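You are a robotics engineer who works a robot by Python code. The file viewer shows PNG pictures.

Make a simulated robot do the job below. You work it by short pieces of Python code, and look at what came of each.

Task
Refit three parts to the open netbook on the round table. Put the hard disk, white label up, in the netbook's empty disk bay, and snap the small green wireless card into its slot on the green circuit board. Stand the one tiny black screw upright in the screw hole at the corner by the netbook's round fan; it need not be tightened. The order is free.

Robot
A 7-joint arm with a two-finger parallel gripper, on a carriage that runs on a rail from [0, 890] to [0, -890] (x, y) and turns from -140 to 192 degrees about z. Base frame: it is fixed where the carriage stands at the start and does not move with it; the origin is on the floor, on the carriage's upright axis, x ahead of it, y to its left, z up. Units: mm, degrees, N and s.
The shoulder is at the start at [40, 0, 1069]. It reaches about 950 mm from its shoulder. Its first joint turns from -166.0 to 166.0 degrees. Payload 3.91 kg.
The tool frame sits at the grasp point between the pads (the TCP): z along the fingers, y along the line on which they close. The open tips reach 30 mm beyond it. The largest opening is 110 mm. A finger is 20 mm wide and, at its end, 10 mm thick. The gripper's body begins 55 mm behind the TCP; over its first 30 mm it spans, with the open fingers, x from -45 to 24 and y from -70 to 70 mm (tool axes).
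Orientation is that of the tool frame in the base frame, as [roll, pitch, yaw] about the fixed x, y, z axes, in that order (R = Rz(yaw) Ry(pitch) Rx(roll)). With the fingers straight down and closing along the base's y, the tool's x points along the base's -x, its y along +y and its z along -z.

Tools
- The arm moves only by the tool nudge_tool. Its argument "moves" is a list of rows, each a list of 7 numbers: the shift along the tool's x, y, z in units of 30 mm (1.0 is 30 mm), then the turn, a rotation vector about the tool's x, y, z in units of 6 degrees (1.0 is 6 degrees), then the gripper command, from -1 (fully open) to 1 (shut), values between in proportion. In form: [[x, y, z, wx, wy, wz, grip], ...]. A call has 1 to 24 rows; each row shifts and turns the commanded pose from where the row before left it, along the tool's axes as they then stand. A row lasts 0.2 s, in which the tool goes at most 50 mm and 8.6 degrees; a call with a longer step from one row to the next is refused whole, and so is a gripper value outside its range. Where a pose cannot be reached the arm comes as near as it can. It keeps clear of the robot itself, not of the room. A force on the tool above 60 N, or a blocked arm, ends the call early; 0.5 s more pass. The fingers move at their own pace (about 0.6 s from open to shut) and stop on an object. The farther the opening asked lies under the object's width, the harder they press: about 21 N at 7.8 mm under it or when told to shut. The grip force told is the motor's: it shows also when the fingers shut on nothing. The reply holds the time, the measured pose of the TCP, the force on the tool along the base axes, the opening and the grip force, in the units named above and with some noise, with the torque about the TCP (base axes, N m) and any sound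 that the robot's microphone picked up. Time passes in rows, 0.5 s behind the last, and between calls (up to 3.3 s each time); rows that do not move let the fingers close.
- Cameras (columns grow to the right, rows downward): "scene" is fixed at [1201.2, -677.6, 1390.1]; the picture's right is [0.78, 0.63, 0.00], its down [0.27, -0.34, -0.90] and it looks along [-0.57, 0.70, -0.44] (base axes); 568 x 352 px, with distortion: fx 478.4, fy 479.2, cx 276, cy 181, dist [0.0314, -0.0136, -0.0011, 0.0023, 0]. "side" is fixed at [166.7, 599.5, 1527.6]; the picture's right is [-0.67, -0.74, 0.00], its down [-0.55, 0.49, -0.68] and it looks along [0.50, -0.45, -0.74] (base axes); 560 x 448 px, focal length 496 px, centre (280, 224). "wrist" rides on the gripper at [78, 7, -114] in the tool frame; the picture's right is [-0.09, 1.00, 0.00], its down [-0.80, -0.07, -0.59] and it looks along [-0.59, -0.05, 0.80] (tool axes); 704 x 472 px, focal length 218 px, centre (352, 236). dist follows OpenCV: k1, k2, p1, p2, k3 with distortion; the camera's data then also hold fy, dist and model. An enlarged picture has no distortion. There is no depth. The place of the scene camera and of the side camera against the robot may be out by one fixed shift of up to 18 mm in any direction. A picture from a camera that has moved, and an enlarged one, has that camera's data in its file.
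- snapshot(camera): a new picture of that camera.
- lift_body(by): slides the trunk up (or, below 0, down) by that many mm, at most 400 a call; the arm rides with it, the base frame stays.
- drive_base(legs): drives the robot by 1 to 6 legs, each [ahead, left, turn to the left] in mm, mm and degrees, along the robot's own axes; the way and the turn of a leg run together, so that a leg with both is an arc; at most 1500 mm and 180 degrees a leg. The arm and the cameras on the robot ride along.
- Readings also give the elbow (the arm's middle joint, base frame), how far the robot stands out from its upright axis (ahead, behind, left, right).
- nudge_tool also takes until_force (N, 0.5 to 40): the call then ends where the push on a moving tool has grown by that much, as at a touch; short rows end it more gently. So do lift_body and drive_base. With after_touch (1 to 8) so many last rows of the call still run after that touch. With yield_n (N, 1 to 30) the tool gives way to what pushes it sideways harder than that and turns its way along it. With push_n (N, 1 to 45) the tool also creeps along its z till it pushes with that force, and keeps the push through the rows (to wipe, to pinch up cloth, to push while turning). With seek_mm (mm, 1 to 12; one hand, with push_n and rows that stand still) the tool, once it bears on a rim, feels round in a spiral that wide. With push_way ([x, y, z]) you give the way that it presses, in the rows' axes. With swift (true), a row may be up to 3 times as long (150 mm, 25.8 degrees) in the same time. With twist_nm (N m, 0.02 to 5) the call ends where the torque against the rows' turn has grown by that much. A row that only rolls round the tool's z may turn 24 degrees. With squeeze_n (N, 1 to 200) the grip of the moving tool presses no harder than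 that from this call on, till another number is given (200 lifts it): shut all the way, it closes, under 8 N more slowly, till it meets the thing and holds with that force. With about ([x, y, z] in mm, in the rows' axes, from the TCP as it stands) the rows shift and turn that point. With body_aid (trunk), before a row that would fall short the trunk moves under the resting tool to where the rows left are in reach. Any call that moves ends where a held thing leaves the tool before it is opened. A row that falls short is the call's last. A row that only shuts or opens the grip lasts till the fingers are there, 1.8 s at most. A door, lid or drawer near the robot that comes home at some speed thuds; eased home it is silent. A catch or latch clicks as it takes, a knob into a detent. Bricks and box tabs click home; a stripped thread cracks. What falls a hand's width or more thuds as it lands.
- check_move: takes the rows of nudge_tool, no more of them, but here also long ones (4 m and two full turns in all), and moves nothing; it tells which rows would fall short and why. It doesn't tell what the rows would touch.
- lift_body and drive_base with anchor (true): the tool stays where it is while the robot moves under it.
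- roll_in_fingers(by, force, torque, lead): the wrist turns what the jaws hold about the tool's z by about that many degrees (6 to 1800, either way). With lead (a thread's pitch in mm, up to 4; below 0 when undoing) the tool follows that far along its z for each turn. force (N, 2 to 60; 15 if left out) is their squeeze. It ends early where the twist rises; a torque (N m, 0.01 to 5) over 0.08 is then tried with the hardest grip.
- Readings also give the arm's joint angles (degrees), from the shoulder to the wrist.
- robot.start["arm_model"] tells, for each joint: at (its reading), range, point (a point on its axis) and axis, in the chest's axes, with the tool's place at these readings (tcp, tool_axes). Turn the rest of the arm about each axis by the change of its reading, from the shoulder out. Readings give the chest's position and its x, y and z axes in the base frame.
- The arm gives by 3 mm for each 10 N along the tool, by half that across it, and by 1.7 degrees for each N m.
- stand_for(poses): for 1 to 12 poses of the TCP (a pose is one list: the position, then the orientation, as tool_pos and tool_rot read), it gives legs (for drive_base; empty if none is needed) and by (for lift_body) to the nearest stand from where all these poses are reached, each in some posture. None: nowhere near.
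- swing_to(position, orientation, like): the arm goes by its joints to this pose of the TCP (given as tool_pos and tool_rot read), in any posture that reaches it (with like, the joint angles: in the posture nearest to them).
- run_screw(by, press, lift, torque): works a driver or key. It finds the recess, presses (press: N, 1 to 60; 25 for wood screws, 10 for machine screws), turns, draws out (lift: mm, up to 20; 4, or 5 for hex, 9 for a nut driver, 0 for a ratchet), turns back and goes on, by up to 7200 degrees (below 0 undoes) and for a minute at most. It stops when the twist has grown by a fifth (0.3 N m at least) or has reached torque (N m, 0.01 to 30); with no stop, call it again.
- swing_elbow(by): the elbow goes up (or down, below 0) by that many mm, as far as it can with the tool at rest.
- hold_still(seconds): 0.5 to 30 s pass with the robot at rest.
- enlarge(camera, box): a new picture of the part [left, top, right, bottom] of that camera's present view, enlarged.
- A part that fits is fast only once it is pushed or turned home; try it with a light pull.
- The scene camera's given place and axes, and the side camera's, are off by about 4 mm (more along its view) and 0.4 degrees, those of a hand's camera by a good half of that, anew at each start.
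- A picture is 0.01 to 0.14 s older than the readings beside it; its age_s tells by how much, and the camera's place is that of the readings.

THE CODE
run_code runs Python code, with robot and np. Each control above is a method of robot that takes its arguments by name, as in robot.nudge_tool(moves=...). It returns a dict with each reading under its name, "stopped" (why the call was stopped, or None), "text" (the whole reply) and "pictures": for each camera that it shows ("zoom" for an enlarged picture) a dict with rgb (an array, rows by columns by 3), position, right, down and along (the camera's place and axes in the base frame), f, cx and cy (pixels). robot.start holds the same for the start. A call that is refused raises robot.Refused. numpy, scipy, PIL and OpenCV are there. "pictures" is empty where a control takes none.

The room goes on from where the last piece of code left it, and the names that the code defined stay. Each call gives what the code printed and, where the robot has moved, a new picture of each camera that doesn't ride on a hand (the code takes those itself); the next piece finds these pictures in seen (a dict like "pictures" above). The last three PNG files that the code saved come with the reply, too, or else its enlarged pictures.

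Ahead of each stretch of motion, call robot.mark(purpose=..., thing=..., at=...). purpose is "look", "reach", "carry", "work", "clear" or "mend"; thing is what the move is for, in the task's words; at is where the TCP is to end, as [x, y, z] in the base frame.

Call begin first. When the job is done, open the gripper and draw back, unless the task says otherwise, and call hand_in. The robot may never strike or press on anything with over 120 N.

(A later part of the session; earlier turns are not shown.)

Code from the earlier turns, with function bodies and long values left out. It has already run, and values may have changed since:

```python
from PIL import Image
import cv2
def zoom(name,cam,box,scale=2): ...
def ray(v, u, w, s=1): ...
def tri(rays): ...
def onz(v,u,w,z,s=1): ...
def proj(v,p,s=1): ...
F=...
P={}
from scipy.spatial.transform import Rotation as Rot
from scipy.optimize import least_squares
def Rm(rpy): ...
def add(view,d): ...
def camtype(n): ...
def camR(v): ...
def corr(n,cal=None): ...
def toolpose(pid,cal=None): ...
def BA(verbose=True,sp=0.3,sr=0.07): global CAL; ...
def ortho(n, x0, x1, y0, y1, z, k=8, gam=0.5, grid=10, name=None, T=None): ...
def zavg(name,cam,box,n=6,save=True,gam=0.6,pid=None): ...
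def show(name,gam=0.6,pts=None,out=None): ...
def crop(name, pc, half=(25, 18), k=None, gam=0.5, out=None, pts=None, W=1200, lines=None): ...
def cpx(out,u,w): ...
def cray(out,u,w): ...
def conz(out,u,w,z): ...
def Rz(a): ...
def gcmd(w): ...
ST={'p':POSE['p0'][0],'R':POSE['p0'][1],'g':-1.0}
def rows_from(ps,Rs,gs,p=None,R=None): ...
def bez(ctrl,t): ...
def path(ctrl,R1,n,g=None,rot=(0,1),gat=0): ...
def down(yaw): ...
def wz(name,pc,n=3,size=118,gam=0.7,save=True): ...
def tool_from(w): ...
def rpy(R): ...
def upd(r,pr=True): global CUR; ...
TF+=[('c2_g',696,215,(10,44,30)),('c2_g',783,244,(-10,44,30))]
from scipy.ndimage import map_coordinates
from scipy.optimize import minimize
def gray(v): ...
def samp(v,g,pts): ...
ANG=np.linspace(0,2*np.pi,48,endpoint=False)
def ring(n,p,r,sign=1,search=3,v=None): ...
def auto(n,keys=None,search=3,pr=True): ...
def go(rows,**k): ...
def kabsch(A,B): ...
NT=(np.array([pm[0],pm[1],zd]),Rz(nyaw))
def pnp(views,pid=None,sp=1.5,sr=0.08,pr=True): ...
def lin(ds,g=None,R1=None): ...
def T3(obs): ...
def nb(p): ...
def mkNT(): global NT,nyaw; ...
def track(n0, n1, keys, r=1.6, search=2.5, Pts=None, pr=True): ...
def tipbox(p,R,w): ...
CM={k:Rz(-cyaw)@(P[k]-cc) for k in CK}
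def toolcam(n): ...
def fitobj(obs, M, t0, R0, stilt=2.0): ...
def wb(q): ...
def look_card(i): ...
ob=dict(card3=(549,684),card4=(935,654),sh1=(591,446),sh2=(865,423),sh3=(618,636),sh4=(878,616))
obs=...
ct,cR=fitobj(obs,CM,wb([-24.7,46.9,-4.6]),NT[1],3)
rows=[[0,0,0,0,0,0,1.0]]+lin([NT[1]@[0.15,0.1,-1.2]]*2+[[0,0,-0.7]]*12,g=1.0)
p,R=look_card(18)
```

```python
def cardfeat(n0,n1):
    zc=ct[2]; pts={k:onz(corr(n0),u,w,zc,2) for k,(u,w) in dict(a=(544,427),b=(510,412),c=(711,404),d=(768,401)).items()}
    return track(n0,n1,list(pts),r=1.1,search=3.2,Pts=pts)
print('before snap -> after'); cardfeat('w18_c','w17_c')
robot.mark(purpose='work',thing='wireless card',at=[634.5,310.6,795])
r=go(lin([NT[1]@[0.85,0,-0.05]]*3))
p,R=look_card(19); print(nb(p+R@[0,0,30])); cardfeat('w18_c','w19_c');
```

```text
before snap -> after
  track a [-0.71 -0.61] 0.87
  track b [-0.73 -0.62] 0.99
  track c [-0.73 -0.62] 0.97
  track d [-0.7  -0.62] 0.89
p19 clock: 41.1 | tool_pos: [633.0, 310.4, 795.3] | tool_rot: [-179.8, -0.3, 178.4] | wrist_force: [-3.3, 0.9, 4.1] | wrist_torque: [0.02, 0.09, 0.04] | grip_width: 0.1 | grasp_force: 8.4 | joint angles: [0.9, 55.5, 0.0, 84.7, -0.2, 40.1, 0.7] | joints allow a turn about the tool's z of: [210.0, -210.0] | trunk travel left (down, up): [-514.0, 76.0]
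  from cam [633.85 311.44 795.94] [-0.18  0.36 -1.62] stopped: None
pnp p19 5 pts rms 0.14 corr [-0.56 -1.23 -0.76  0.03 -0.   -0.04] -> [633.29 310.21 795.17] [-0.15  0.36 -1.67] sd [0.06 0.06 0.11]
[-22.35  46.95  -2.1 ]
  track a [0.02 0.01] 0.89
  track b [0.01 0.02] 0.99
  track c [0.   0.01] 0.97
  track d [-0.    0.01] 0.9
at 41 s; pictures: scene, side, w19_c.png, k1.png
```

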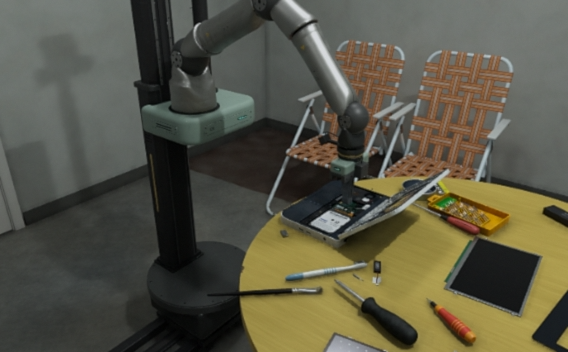

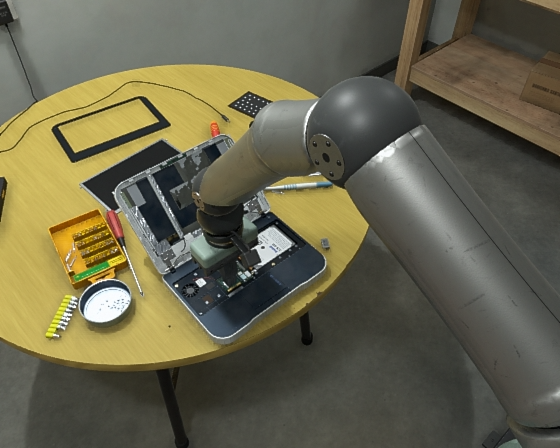

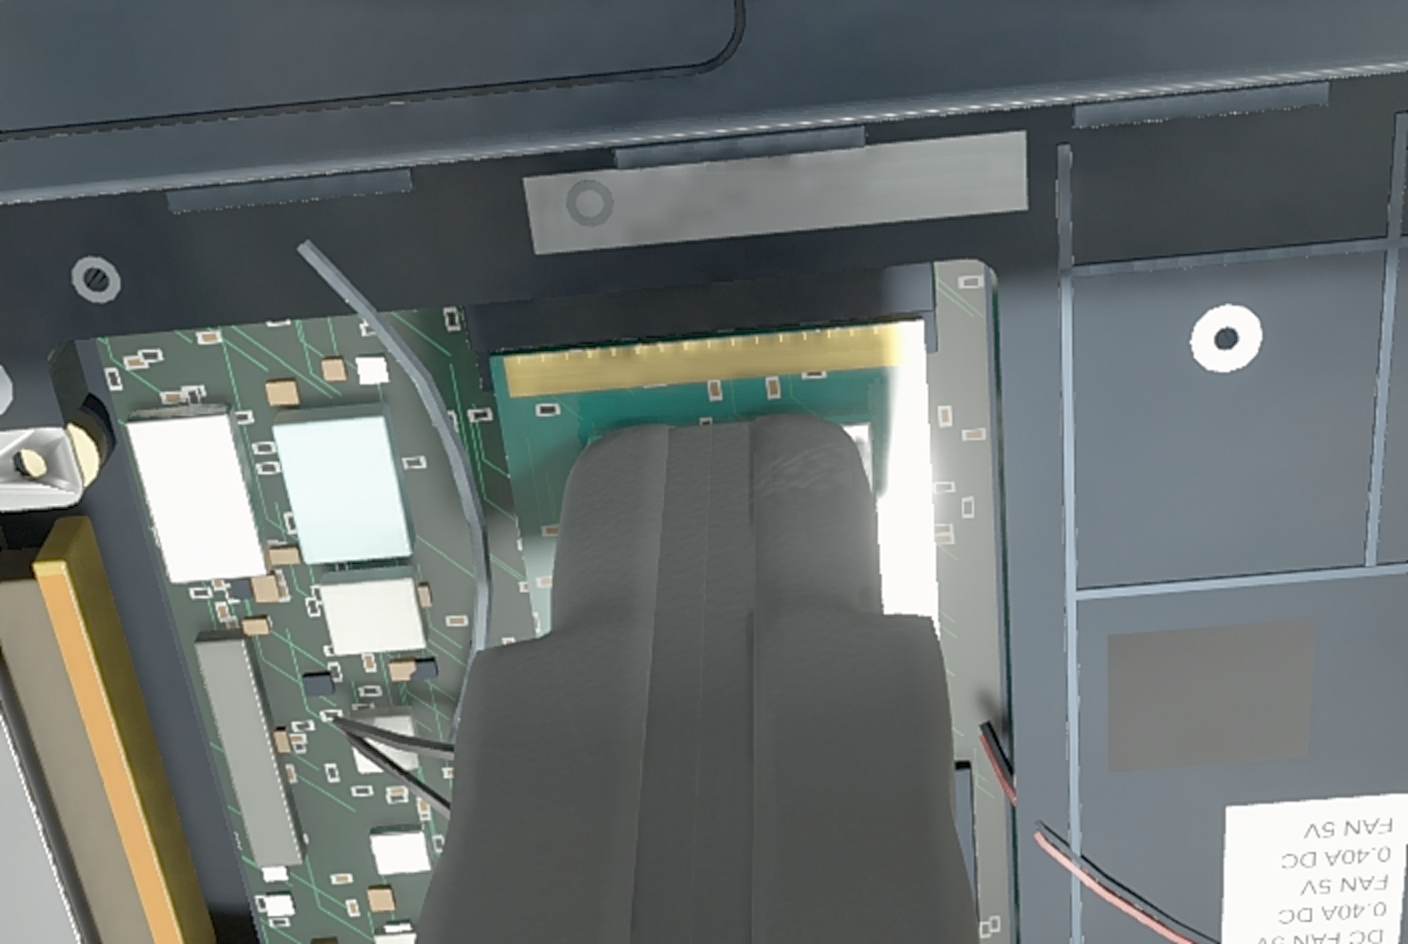

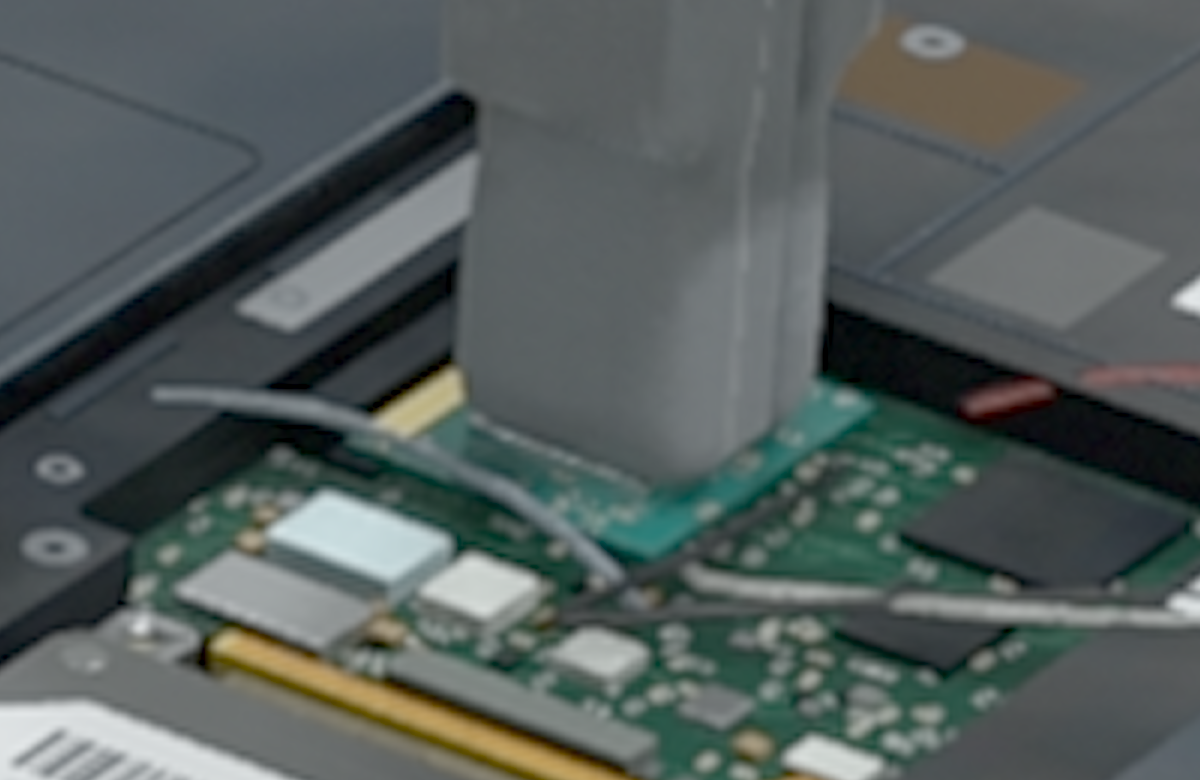

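```python
wz('w19_sc',P['screwhead'],n=6,save=False); wz('w19_h',P['hole'],n=6,save=False)
def screw_pts(base,axis,rs,ls,rh,hh):
    axis=axis/np.linalg.norm(axis); a=np.cross(axis,[0,1,0.01]); a/=np.linalg.norm(a); b=np.cross(axis,a)
    C=np.outer(np.cos(ANG),a)+np.outer(np.sin(ANG),b)
    return [np.vstack([base+C*rs,base+axis*ls+C*rs]),np.vstack([base+axis*ls+C*rh,base+axis*(ls+hh*0.6)+C*rh,base+axis*(ls+hh)+C*rh*0.8])]
def outline(v,parts):
    L=[]
    for q in parts:
        uv=proj(v,q).astype(np.float32); idx=cv2.convexHull(uv,returnPoints=False)[:,0]; L.append(q[np.r_[idx,idx[0]]])
    return L
def sdf(v,parts,G):
    D=[]
    for q in parts:
        uv=proj(v,q); idx=cv2.convexHull(uv.astype(np.float32),returnPoints=False)[:,0]; h=uv[idx]; e=np.roll(h,-1,0)-h
        nrm=np.stack([e[:,1],-e[:,0]],1); nrm/=np.linalg.norm(nrm,axis=1)[:,None]
        if ((h.mean(0)-h[0])@nrm[0])>0: nrm=-nrm
        D.append((G@nrm.T-(h*nrm).sum(1)).max(-1))
    return np.min(D,0)
from scipy.special import erf
def patch(n,pc,mm=5):
    v=corr(n); c=proj(v,pc); h=int(mm*v['f']/((pc-v['position'])@v['along'])*1.15)+2
    x0,y0=int(c[0])-h,int(c[1])-h; im=v['rgb'][y0:y0+2*h,x0:x0+2*h].astype(float)
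    G=np.stack(np.meshgrid(x0+np.arange(2*h)+.5,y0+np.arange(2*h)+.5),-1); return v,im,G
SV=['w19_sc','w9_sc','w10_sc','w12_a','w11_a','w1_b','w0_b2','c_card2','s_card2']
s0=np.array([*P['screwhead'][:2],748.5]); ims=[]
for n in SV:
    v=corr(n); h=5.5*v['f']/((s0-v['position'])@v['along'])
    ims.append(crop(n,s0+[0,0,2.6],(h,h),gam=0.7,W=400,out='t',lines=outline(v,screw_pts(s0,np.array([0,0,1.]),1.0,4.0,1.9,1.2))))
ims=[cv2.resize(i,(400,400)) for i in ims]
Image.fromarray(np.vstack([np.hstack(ims[i:i+3]) for i in (0,3,6)])).save('t.png')
ims=[ortho(n,20,48,117,145,z,k=14,T=NT,gam=0.5,grid=5) for z in (0,4.4) for n in ['w9_h','w10_h','s_board3']]
Image.fromarray(np.vstack([np.hstack(ims[:3]),np.hstack(ims[3:])])).save('o1.png')
```

```text
at 41 s; pictures: t.png, o1.png
```

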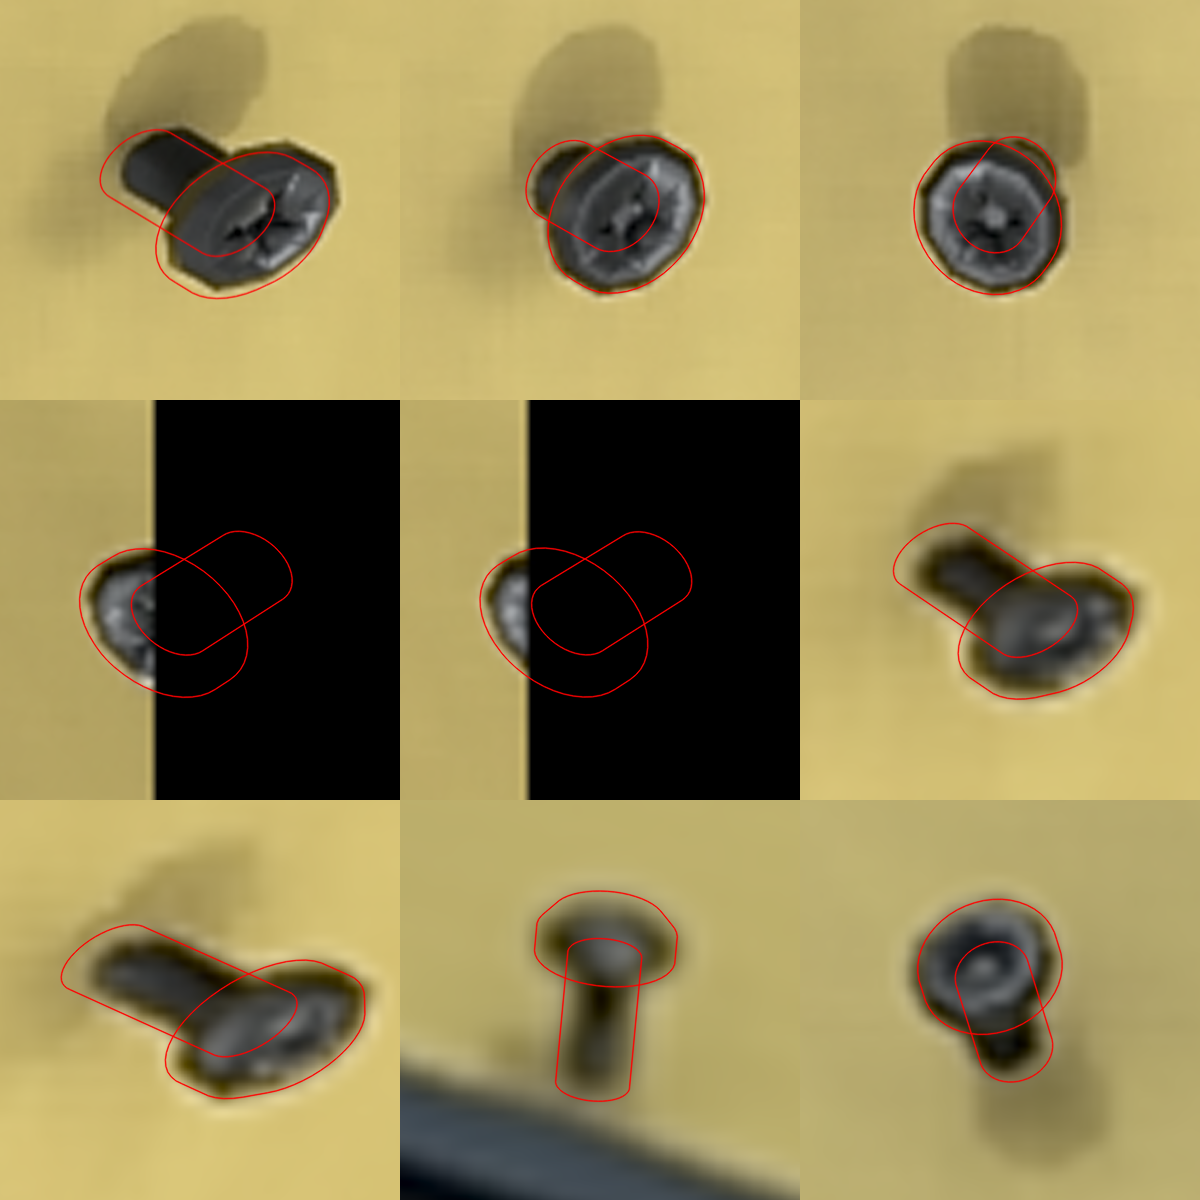

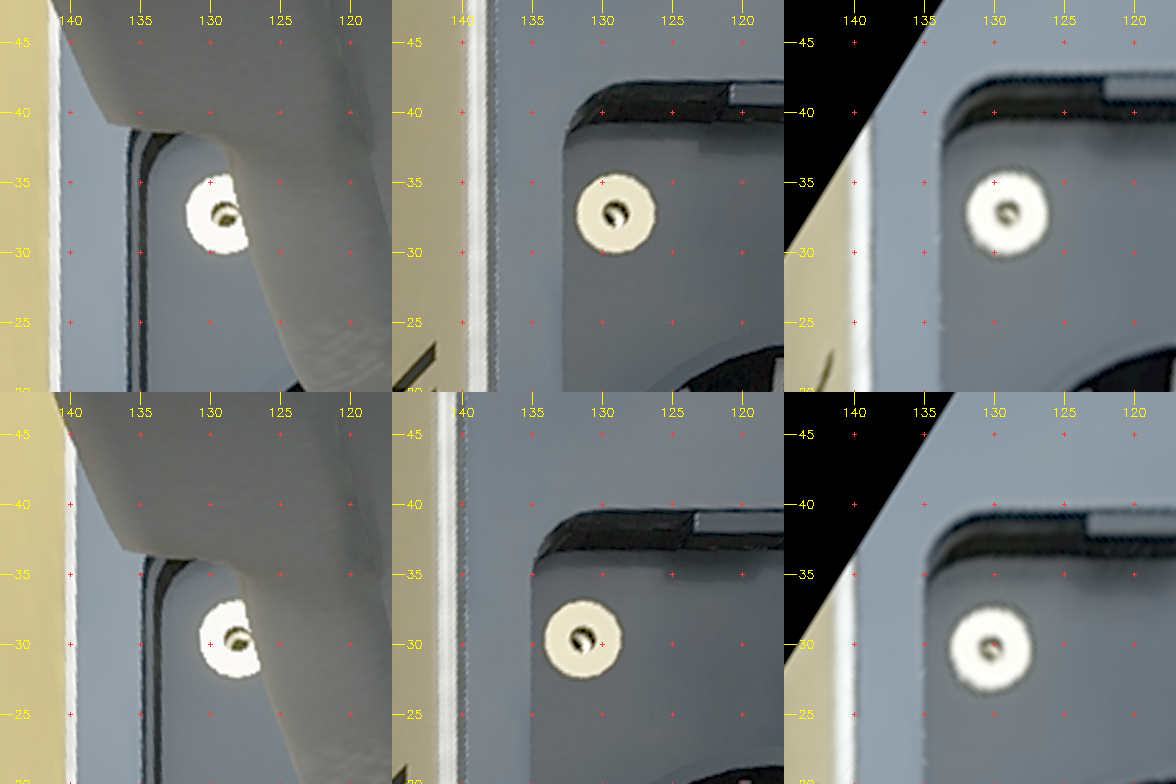

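```python
def screw_pts(base,axis,rs,ls,rh,hh,top=0.85,fr=0.7):
    axis=axis/np.linalg.norm(axis); a=np.cross(axis,[0,1,0.01]); a/=np.linalg.norm(a); b=np.cross(axis,a)
    C=np.outer(np.cos(ANG),a)+np.outer(np.sin(ANG),b)
    return [np.vstack([base+C*rs,base+axis*ls+C*rs]),np.vstack([base+axis*ls+C*rh,base+axis*(ls+hh*fr)+C*rh,base+axis*(ls+hh)+C*rh*top])]
up=np.array([0,0,1.])
def alpha(im):
    y=im[...,:2].mean(-1); bg=np.percentile(y,60); return np.clip((0.68*bg-y)/(0.25*bg),0,1)
PS={n:patch(n,s0+[0,0,2.4]) for n in ['w19_sc','w9_sc','w1_b','w0_b2']}
from scipy.ndimage import binary_fill_holes,binary_erosion
AL={}
for n,(v,im,G) in PS.items():
    a=alpha(im); a=np.maximum(a,binary_erosion(binary_fill_holes(a>0.5))); AL[n]=a
def fit(ns):
    def res(x):
        r=[]
        for i,n in enumerate(ns):
            v,im,G=PS[n]; d=sdf(v,screw_pts(s0+[x[4+2*i],x[5+2*i],0],up,*x[:4]),G); r.append((0.5*(1-erf(d/0.6))-AL[n]).ravel())
        return np.concatenate(r)
    s=least_squares(res,np.r_[0.95,4,1.9,0.9,np.zeros(2*len(ns))+0.01],diff_step=None,jac='3-point'); print(ns,s.x,s.cost); return s.x
x=fit(['w19_sc']); fit(['w19_sc','w9_sc']); fit(['w1_b','w0_b2'])
v=corr('w19_sc'); h=4.5*v['f']/((s0-v['position'])@v['along'])
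a=crop('w19_sc',s0+[0,0,2.6],(h,h),gam=0.6,W=650,out='t',lines=outline(v,screw_pts(s0+[x[4],x[5],0],up,*x[:4]))); b=crop('w19_sc',s0+[0,0,2.6],(h,h),gam=0.6,W=650,out='t')
Image.fromarray(np.hstack([a,b])).save('t.png')
```

```text
['w19_sc'] [ 1.02  4.35  1.92  0.85 -0.41 -0.06] 27.850897033376327
['w19_sc', 'w9_sc'] [ 1.01  4.35  1.93  0.84 -0.42 -0.06 -0.09 -0.15] 40.134194709103454
['w1_b', 'w0_b2'] [0.97 3.73 1.85 0.77 0.24 0.51 0.23 0.69] 3.204353047453455
at 41 s; pictures: t.png
```

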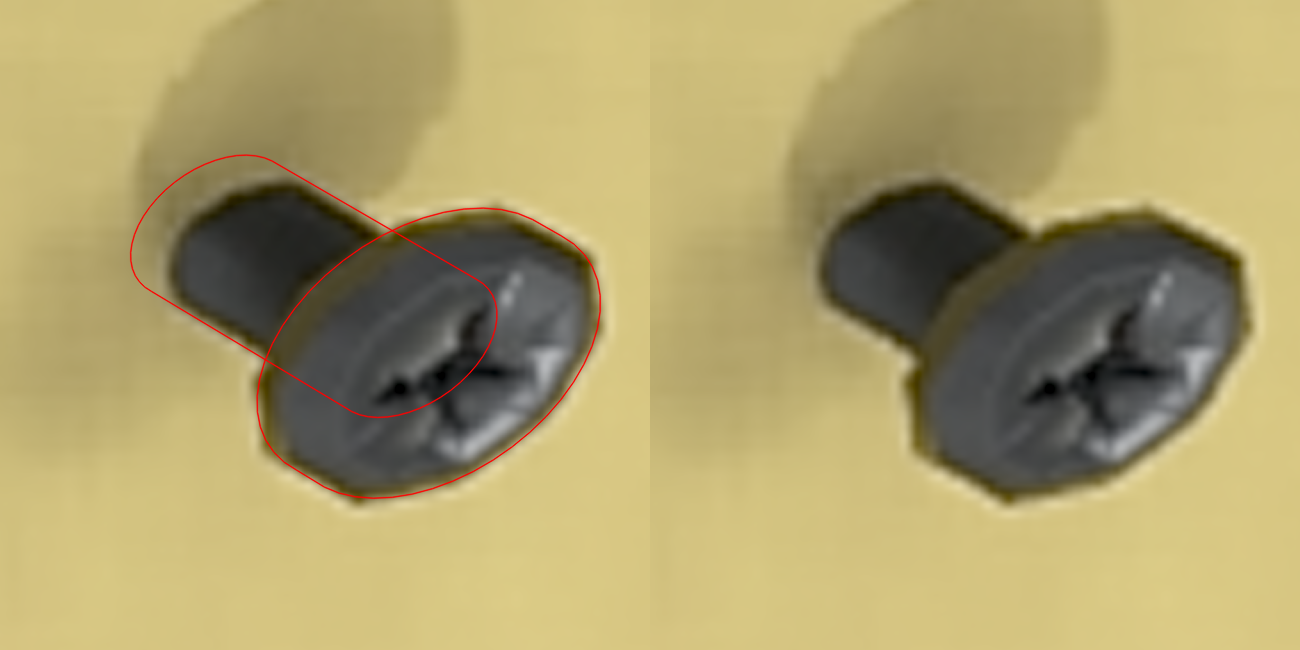

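```python
def Rtilt(psi): return NT[1]@Rot.from_euler('y',-psi,degrees=True).as_matrix()@down(-90)
head=np.array([s0[0],s0[1],753.35]); GP=np.array([6.5,0,29.45])
Rp=Rtilt(5); tgt=head-Rp@GP
robot.mark(purpose='reach',thing='tiny black screw',at=tgt.round(1).tolist())
hov=tgt+[0,0,24]
rows=path([ST['p']+[-1,0,50],[633,370,850],hov+[0,0,35],hov],Rp,18,g=gcmd(10),rot=(0.07,1.0),gat=0.15)
print(np.abs(np.array(rows)).max(0),hov); print(robot.check_move(moves=rows)['text'])
go(rows)
zavg('w20_a','wrist',[170,40,530,281],n=3,gam=0.6); zavg('w20_s','wrist',[290,160,408,239],n=4,gam=0.6); zavg('s20_g','side',[120,265,215,341],n=5,gam=0.6); zavg('c20_g','scene',[325,150,420,209],n=8,save=False);
```

```text
[0.36 0.39 0.28 0.06 0.06 1.34 1.  ] [632.87 438.21 806.69]
every row is in reach
p20 clock: 45.1 | tool_pos: [632.7, 438.8, 807.2] | tool_rot: [174.8, 0.0, 88.7] | wrist_force: [-0.3, 0.8, -0.2] | wrist_torque: [0.0, 0.01, -0.03] | grip_width: 9.9 | grasp_force: 0.1 | joint angles: [-25.4, 55.5, -20.6, 87.0, 26.4, 37.0, 84.2] | joints allow a turn about the tool's z of: [110.0, -320.0] | trunk travel left (down, up): [-514.0, 76.0]
  from cam [634.18 439.09 805.55] [  5.14   0.07 -91.29] stopped: None
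at 45 s; pictures: scene, side, w20_a.png, w20_s.png, s20_g.png
```

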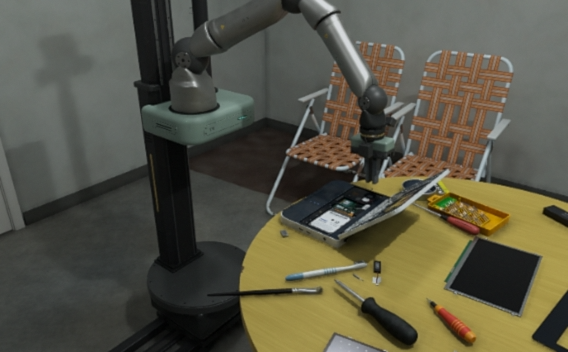

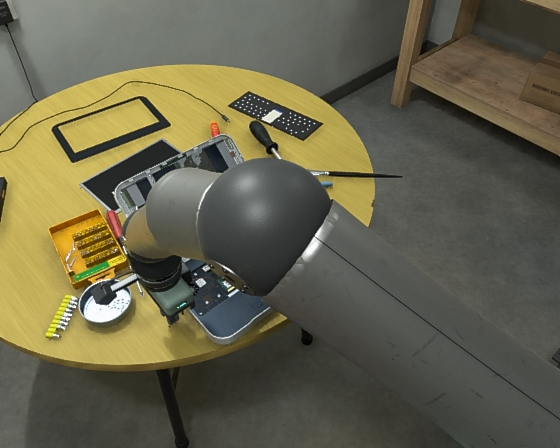

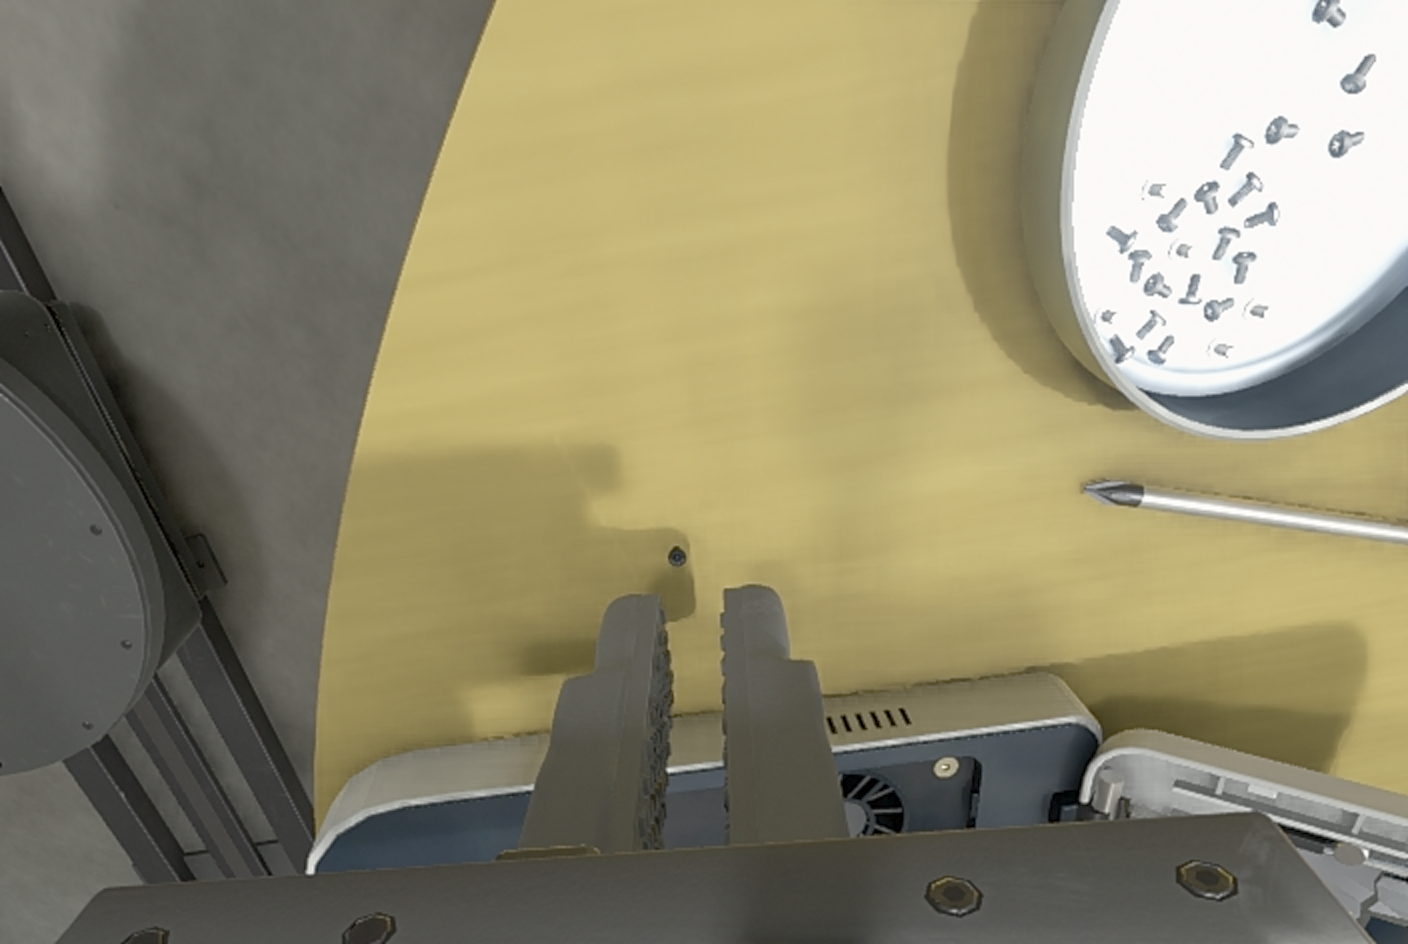

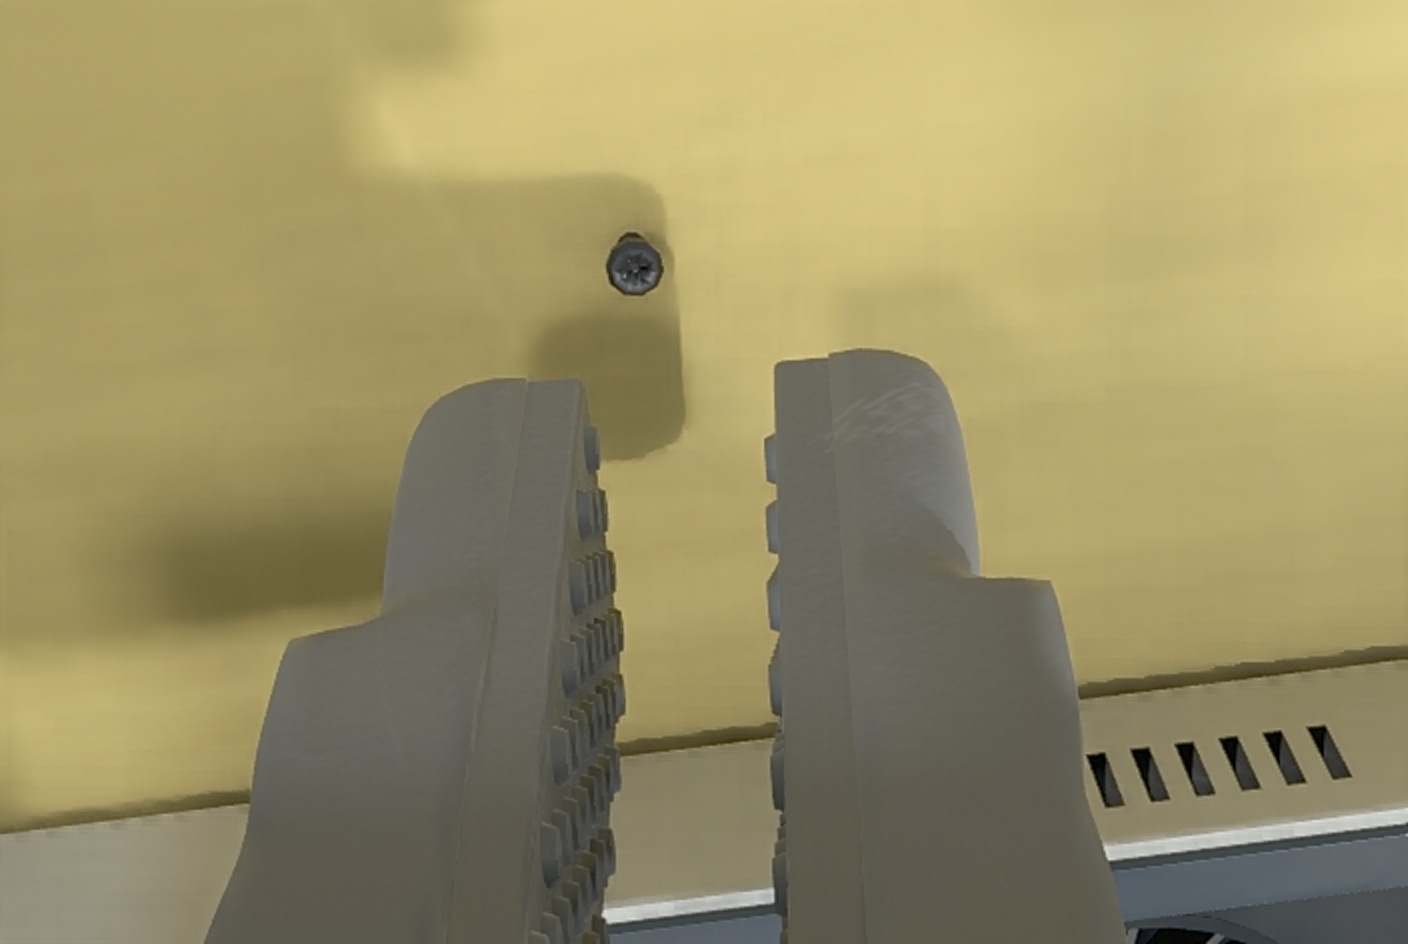

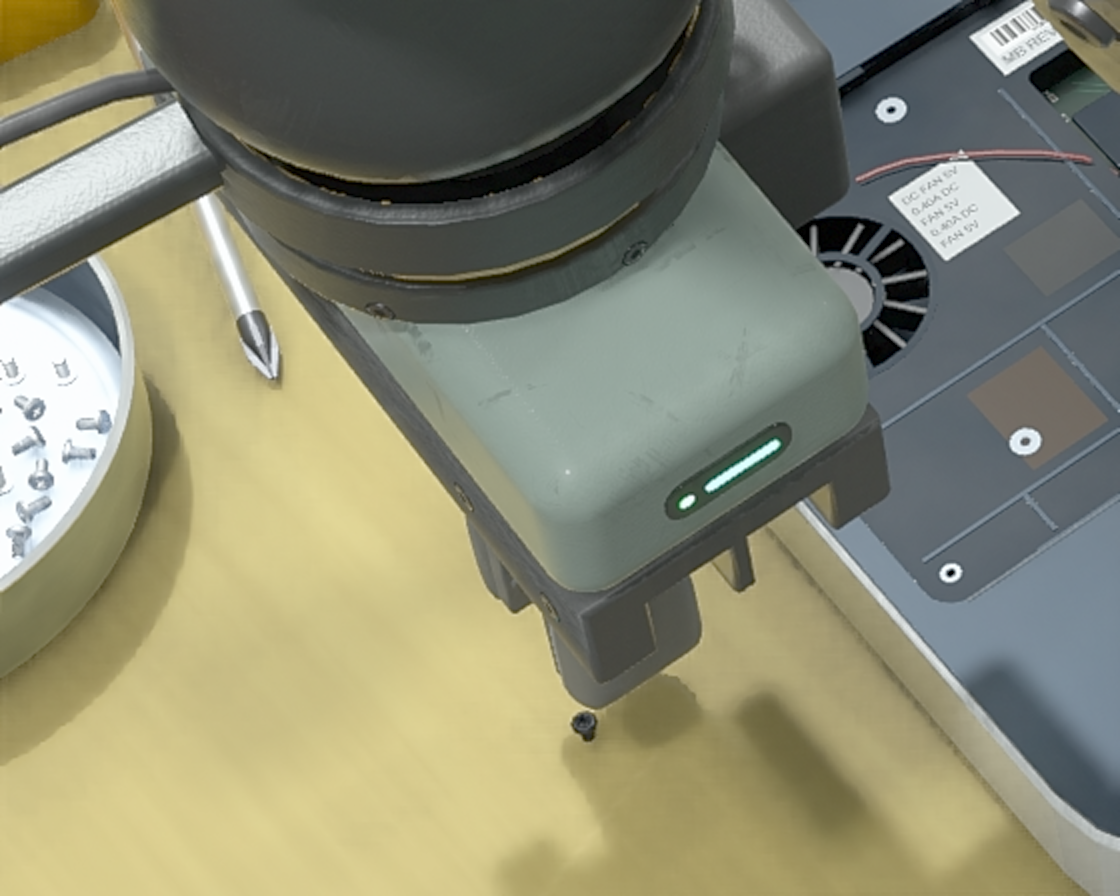

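```python
drv0=T3([('w20_a',1084,489),('s20_g',274,379),('w9_h',1234,651)]); print(drv0); drv0=drv0[0]
wz('w20_h',(P['hole']+drv0)/2,n=4,gam=0.7,size=136); wz('w20_b',[730,500,751],n=4,gam=1.0,save=False)
def headfit(n,p0,axis=up,pr=False,v=None):
    # centre of the head's outline: edge fit of a short cylinder's silhouette
    v=v or corr(n); g=gray(v); p0=np.array(p0,float)
    q=screw_pts(p0-axis*4.4,axis,0.9,4.0,1.88,0.8,top=1.0)[1]; uv=proj(v,q); h=uv[cv2.convexHull(uv.astype(np.float32),returnPoints=False)[:,0]]
    c=proj(v,p0); e=np.roll(h,-1,0)-np.roll(h,1,0); nr=np.stack([e[:,1],-e[:,0]],1); nr/=np.linalg.norm(nr,axis=1)[:,None]; nr*=np.sign(((h-c)*nr).sum(1))[:,None]
    keep=sdf(v,[screw_pts(p0-axis*4.4,axis,1.15,4.0,1.88,0.8)[0]],h+nr*1.5)>0; h=h[keep];nr=nr[keep]
    S=lambda a: map_coordinates(g,[a[:,1]-.5,a[:,0]-.5],order=1,mode='nearest')
    def sc(x): a=h+x[:2]+nr*x[2]; return -(S(a+nr*0.9)-S(a-nr*0.9)).mean()
    k=v['f']/((p0-v['position'])@v['along']); gr=np.arange(-2.5*k,2.5*k,0.6)
    b=min(((sc(np.array([a,b_,0])),a,b_) for a in gr for b_ in gr))
    x0=np.array([b[1],b[2],0]); o=minimize(sc,x0,method='Nelder-Mead',options=dict(initial_simplex=np.vstack([x0,x0+np.eye(3)*0.4]),xatol=0.01))
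    if pr: print(' head',n,o.x/k,-o.fun)
    return tuple((c+o.x[:2])*2)
hm0=head-[0,0,0.45]
for n in ['w20_s','w19_sc','w9_sc','w10_sc','w1_b','w0_b2','c_card2','s_card2']: add(n,dict(hm=headfit(n,hm0,pr=True)))
auto('w19_h',['hole','b1']); auto('w19_sc',['b4','b2']); auto('w9_sc',['b4']); auto('w20_h',['hole'])
ims=[]
for n in ['w20_h','w9_h','w10_a','w12_a','s20_g','w1_b']:
    v=corr(n); h=6*v['f']/((drv0-v['position'])@v['along']); ims.append(cv2.resize(crop(n,drv0,(h,h),gam=0.7,W=400,out='d_'+n),(400,400)))
Image.fromarray(np.vstack([np.hstack(ims[:3]),np.hstack(ims[3:])])).save('t.png'); show('w20_h',0.7); show('c20_g',0.6)
```

```text
(array([722.64, 446.54, 749.43]), 0.71)
 head w20_s [-0.41 -1.47 -0.  ] 0.2592679262161255
 head w19_sc [ 0.22 -0.28  0.01] 0.34067922830581665
 head w9_sc [-0.01  0.01  0.01] 0.356859028339386
 head w10_sc [0.17 0.   0.  ] 0.38361844420433044
 head w1_b [ 0.23 -0.04 -0.11] 0.3557470142841339
 head w0_b2 [ 0.22  0.02 -0.11] 0.3644378185272217
 head c_card2 [ 0.04  0.12 -0.16] 0.2694394886493683
 head s_card2 [-0.14  0.07 -0.03] 0.2563090920448303
  w19_h hole [-0.39 -1.04] 2.87 -0.002 False
  w19_h b1 [ 0.04 -0.07] 2.49 -0.002 False
  w19_sc b4 [-0.02  0.01] 1.62 0.343 True
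  w9_sc b4 [ 0.06 -0.1 ] 1.56 0.356 True
  w20_h hole [-0.27  1.91] 2.75 0.347 True
at 45 s; pictures: t.png, w20_h.png, c20_g.png
```

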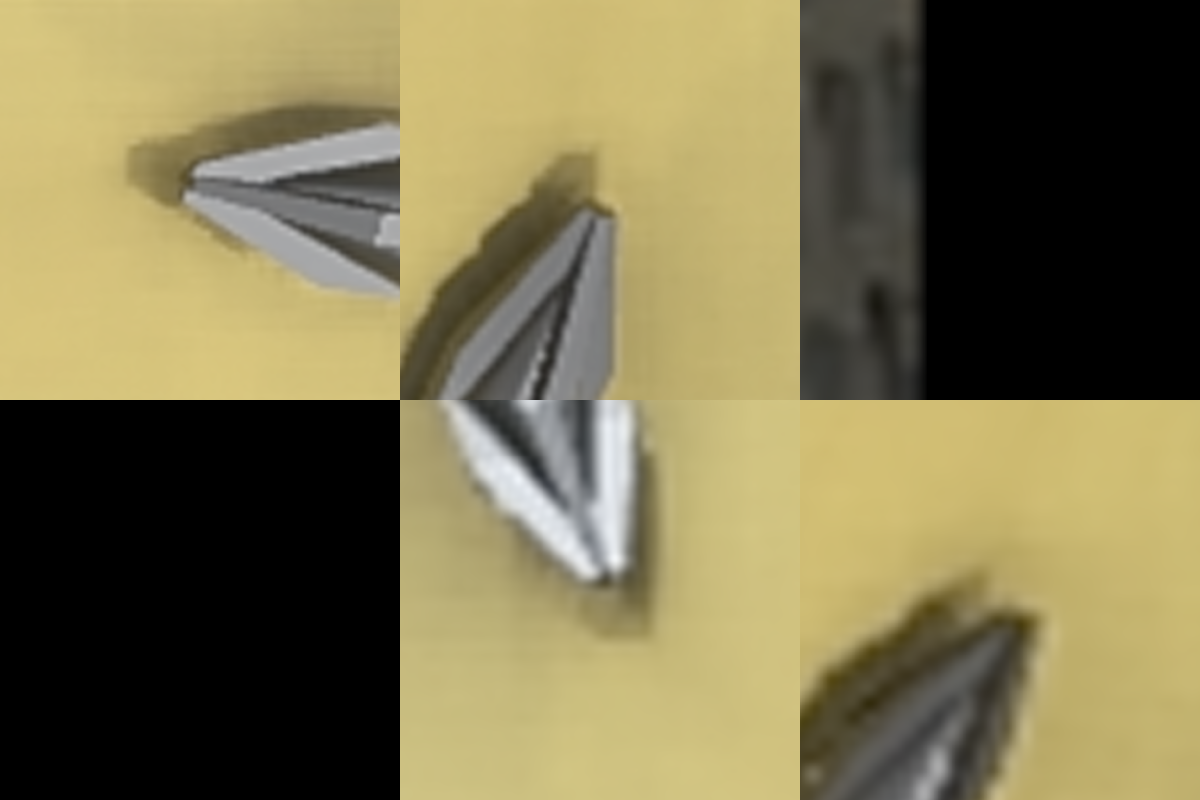

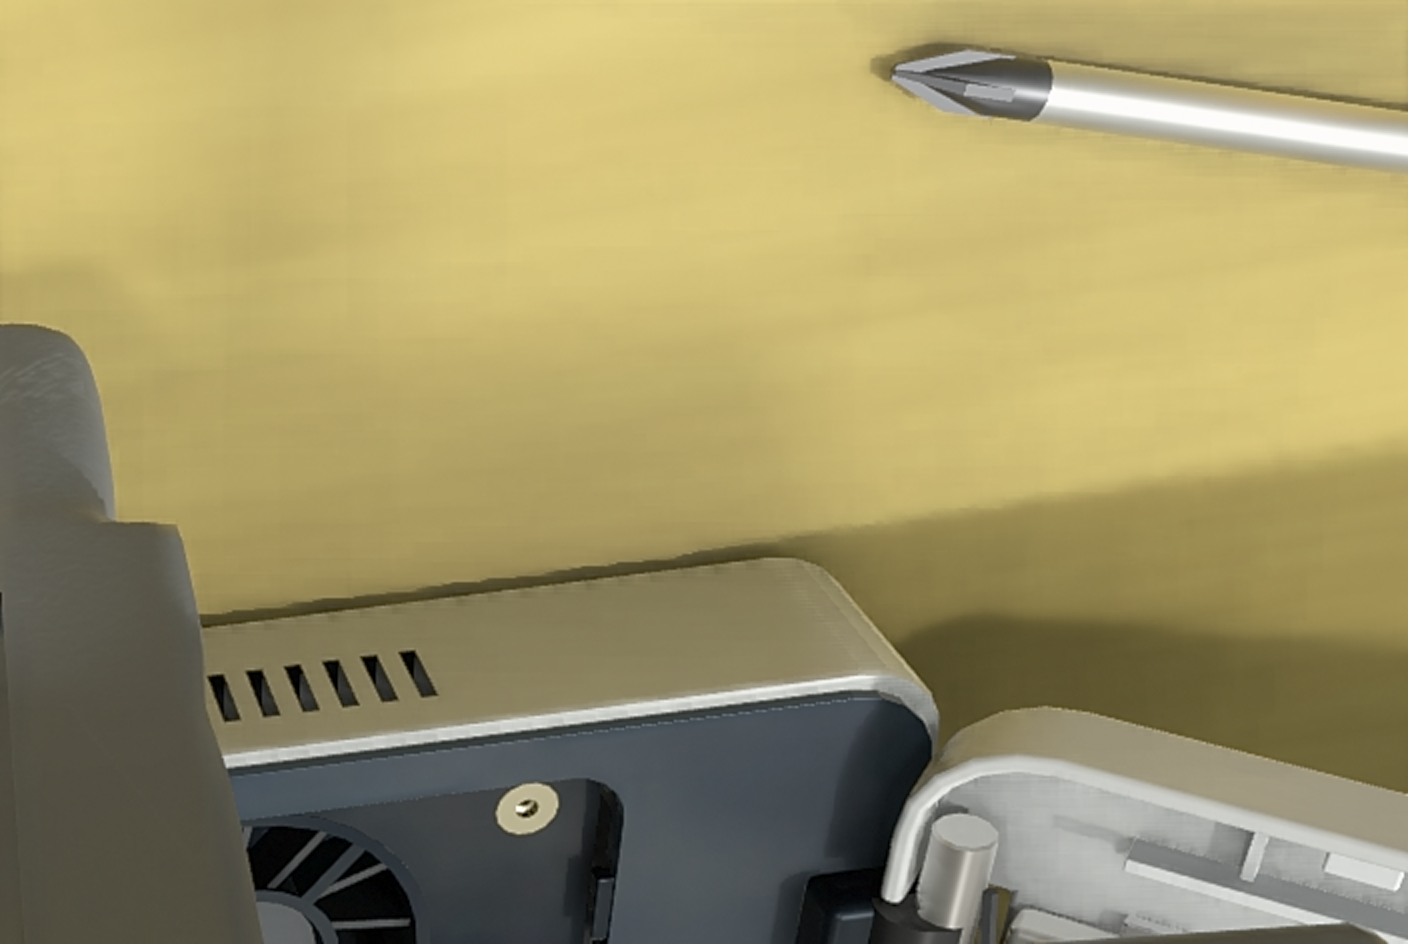

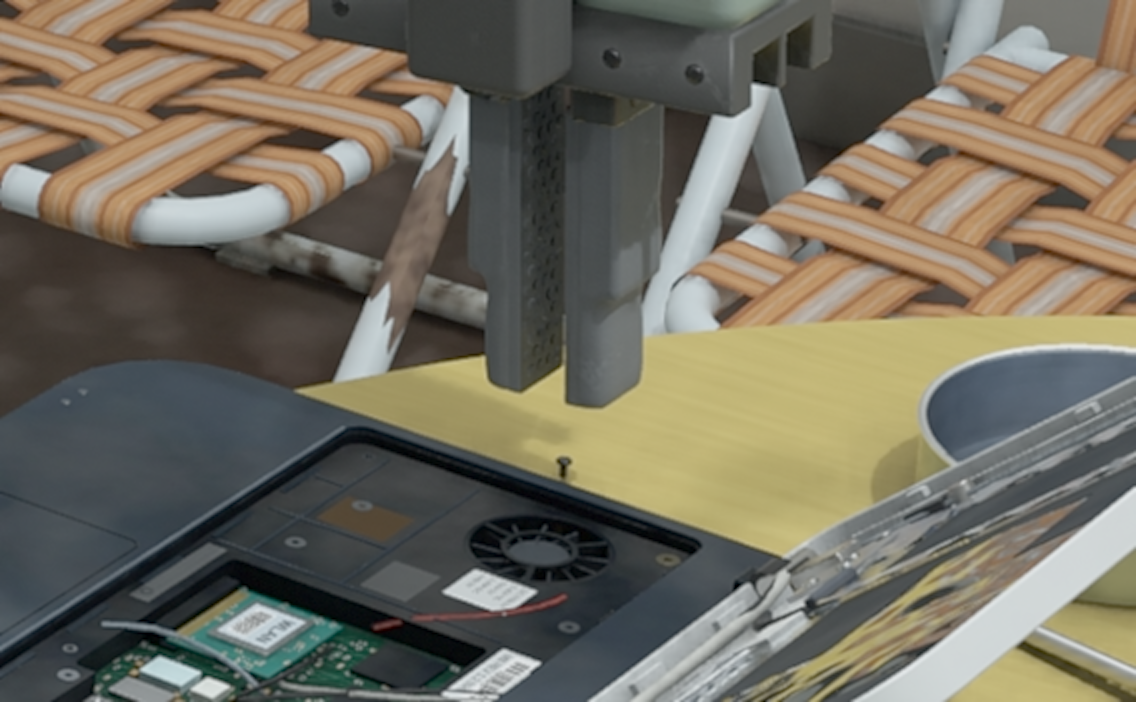

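```python
for o in [cpx('d_w20_h',190,184),cpx('d_w9_h',197,211),cpx('d_s20_g',206,177),cpx('d_w1_b',217,213)]: add(o[0],dict(drv=o[1:]))
F.pop('screwhead',None); F.pop('screwtip',None)
TF+=[('w20_s',581.5,378.5,(10,-4.95,30)),('w20_s',774.5,361.5,(10,4.95,30))]
import time; t0=time.time(); BA(False,sp=0.9); print(time.time()-t0); mkNT()
for k in ['hm','drv','hole','card1','card2','card3','card4']: print(k,P[k],nb(P[k]))
for k in ['hm','drv']:
    for n,u,w in F[k]: print(k,n,proj(corr(n),P[k],2)-[u,w])
for pid in ['p7','p12','p13','p15','p18','p20']: p,R=toolpose(pid); print(pid,p,rpy(R),nb(p+R@[0,0,30]))
tc=toolcam('w20_s'); print(onz(tc,581.5,378.5,30,2),onz(tc,774.5,361.5,30,2),onz(tc,526,378,30,2),onz(tc,828,353,30,2)); tc=toolcam('w19_c'); print(onz(tc,710,424,30,2))
print(R.T@(P['hm']-p))
```

```text
cost 95.97234140623918 820
{'side': array([-3.65, 11.27, -1.43, -0.04,  0.09,  0.09]), 'scene': array([-2.07,  4.46, 15.68, -0.38, -0.2 ,  0.23]), 'wrist': array([ 2.85,  1.89,  0.19,  0.05, -0.01,  0.08]), 'fing': array([-0.33,  0.88,  0.01]), 'shift': array([-5.55,  6.99, -8.03]), 'pose': {'p0': array([-0.05,  0.07, -0.67,  0.06,  0.04, -0.02]), 'p1': array([ 0.73, -0.02,  0.12, -0.  , -0.06, -0.02]), 'p10': array([ 0.45,  0.43,  0.39, -0.02,  0.02,  0.08]), 'p11': array([-1.18,  0.49,  0.84, -0.05, -0.  ,  0.01]), 'p12': array([-0.33,  0.01, -0.18, -0.06,  0.04,  0.02]), 'p13': array([ 0.48,  0.44, -1.06,  0.02, -0.  ,  0.01]), 'p14': array([-0.63,  0.45,  0.34, -0.  ,  0.  ,  0.02]), 'p15': array([-0.52, -1.1 ,  0.57,  0.01,  0.  , -0.04]), 'p16': array([ 0.41,  0.5 ,  0.33, -0.  ,  0.  ,  0.02]), 'p17': array([ 0.35,  0.28,  0.28, -0.  ,  0.  ,  0.03]), 'p18': array([ 0.26, -1.21, -0.86, -0.01, -0.  ,  0.01]), 'p19': array([-0.53, -0.99, -0.76,  0.02, -0.03, -0.09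]), 'p2': array([-0.73, -0.34, -0.04, -0.03, -0.  ,  0.01]), 'p20': array([ 0.14, -0.76,  0.81,  0.  , -0.02, -0.05]), 'p3': array([-0.74, -0.73, -0.19, -0.03, -0.02,  0.  ]), 'p5': array([ 1.13,  0.64, -0.35, -0.01, -0.01,  0.03]), 'p6': array([-0.12,  0.13,  0.49,  0.01,  0.  ,  0.01]), 'p7': array([ 0.62,  0.66,  0.05,  0.01, -0.  ,  0.  ]), 'p8': array([ 0.52,  0.59,  0.02,  0.  , -0.  , -0.01]), 'p9': array([-0.26, -0.03, -0.19,  0.05,  0.02, -0.03])}}
resid w0_a postF [ 1.5  -2.08]
resid w0_fing tip [-2.19  3.91]
8.176625490188599
NT [654.25 262.86 767.28] -1.515142443433466
hm [635.62 445.11 752.9 ] [-23.44 181.7  -14.38]
drv [722.28 446.41 750.73] [ 63.15 185.28 -16.55]
hole [690.38 391.12 767.32] [ 32.72 129.17   0.04]
card1 [657.4  525.04 749.34] [ -3.78 262.17 -17.94]
card2 [657.41 555.04 749.53] [ -4.57 292.16 -17.75]
card3 [684.01 525.01 749.67] [ 22.81 262.84 -17.61]
card4 [684.01 555.04 749.73] [ 22.02 292.86 -17.55]
hm w20_s [ 0.4  -0.11]
hm w19_sc [-0.05  1.13]
hm w9_sc [ 0.41 -0.42]
hm w10_sc [-0.22 -0.78]
hm w1_b [-0.39 -0.08]
hm w0_b2 [-0.31 -0.46]
hm c_card2 [ 0.01 -0.54]
hm s_card2 [0.2  0.42]
drv w20_h [ 0.29 -0.23]
drv w9_h [ 0.1  -0.18]
drv s20_g [ 0.97 -0.08]
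drv w1_b [0.11 0.16]
p7 [653.29 206.5  802.24] [-0.04  0.08 88.61] [  0.55 -56.41   4.96]
p12 [670.37 539.26 779.08] [-0.06 -0.08 -0.22] [  8.84 276.7  -18.2 ]
p13 [670.68 538.75 779.13] [-0.07 -0.06 -0.2 ] [  9.16 276.19 -18.15]
p15 [630.72 311.05 797.9 ] [-0.14  0.21 -1.7 ] [-24.92  47.48   0.61]
p18 [632.02 310.91 795.1 ] [-0.2   0.19 -1.76] [-23.6   47.34  -2.18]
p20 [634.32 438.32 806.36] [  5.16   0.07 -91.33] [-21.86 174.92   9.2 ]
[ 9.67 -5.85 30.  ] [ 9.74  5.83 30.  ] [10.   -9.18 30.  ] [10.    9.07 30.  ]
[ 9.77 -0.17 30.  ]
[ 6.75 -3.68 53.36]
at 45 s; pictures: none, as the robot has not moved
```

```python
ST['p'],ST['R']=toolpose('p20'); GP=np.array([6.5,0,29.95])
tgt=P['hm']-ST['R']@GP; print(tgt)
go(path([tgt+[0,0,14],tgt+[0,0,1.2]],ST['R'],6))
P['vent']=None; P.pop('vent')
def look_screw(i,held=False):
    s,h='w%d_s'%i,'w%d_h'%i
    zavg(s,'wrist',[290,160,408,239],n=4,gam=0.6); wz(h,P['drv']+[-10,-10,0],n=4,size=136,save=False); wz('w%d_b'%i,[730,500,751],n=3,save=False)
    zavg('c%d_g'%i,'scene',[325,150,420,209],n=8,save=False); zavg('s%d_g'%i,'side',[120,265,215,341],n=5,save=False)
    if not held: add(s,dict(hm=headfit(s,P['hm'],pr=True)))
    add(h,track('w20_h',h,['drv'],r=2.2,search=3.5)); auto(h,['hole'])
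    p,R=pnp([s,h]); print('head mid in tool',R.T@(P['hm']-p))
    crop('c%d_g'%i,P['hm']+[0,0,3],(45,30),gam=0.6,out='k1',W=900); return p,R
p,R=look_screw(21)
```

```text
[632.77 438.64 782.72]
p21 clock: 46.7 | tool_pos: [631.1, 438.1, 783.8] | tool_rot: [174.8, 0.0, 88.8] | wrist_force: [-0.8, 0.1, 0.0] | wrist_torque: [-0.03, 0.02, 0.0] | grip_width: 9.9 | grasp_force: 0.1 | joint angles: [-24.8, 57.7, -19.7, 86.8, 27.1, 35.0, 83.6] | joints allow a turn about the tool's z of: [110.0, -320.0] | trunk travel left (down, up): [-514.0, 76.0]
  from cam [633.   437.88 784.72] [  5.17   0.02 -91.31] stopped: None
 head w21_s [ 0.47  0.4  -0.01] 0.19593940675258636
  track drv [ 0.8  -0.51] 0.98
pnp p21 2 pts rms 0.02 corr [-0.4   0.22 -0.61  0.    0.01  0.01] -> [632.6  438.1  784.11] [  5.16   0.02 -91.3 ] sd [0.05 0.09 0.15]
head mid in tool [ 7.07  0.04 31.35]
at 47 s; pictures: scene, side, w21_s.png, k1.png
```

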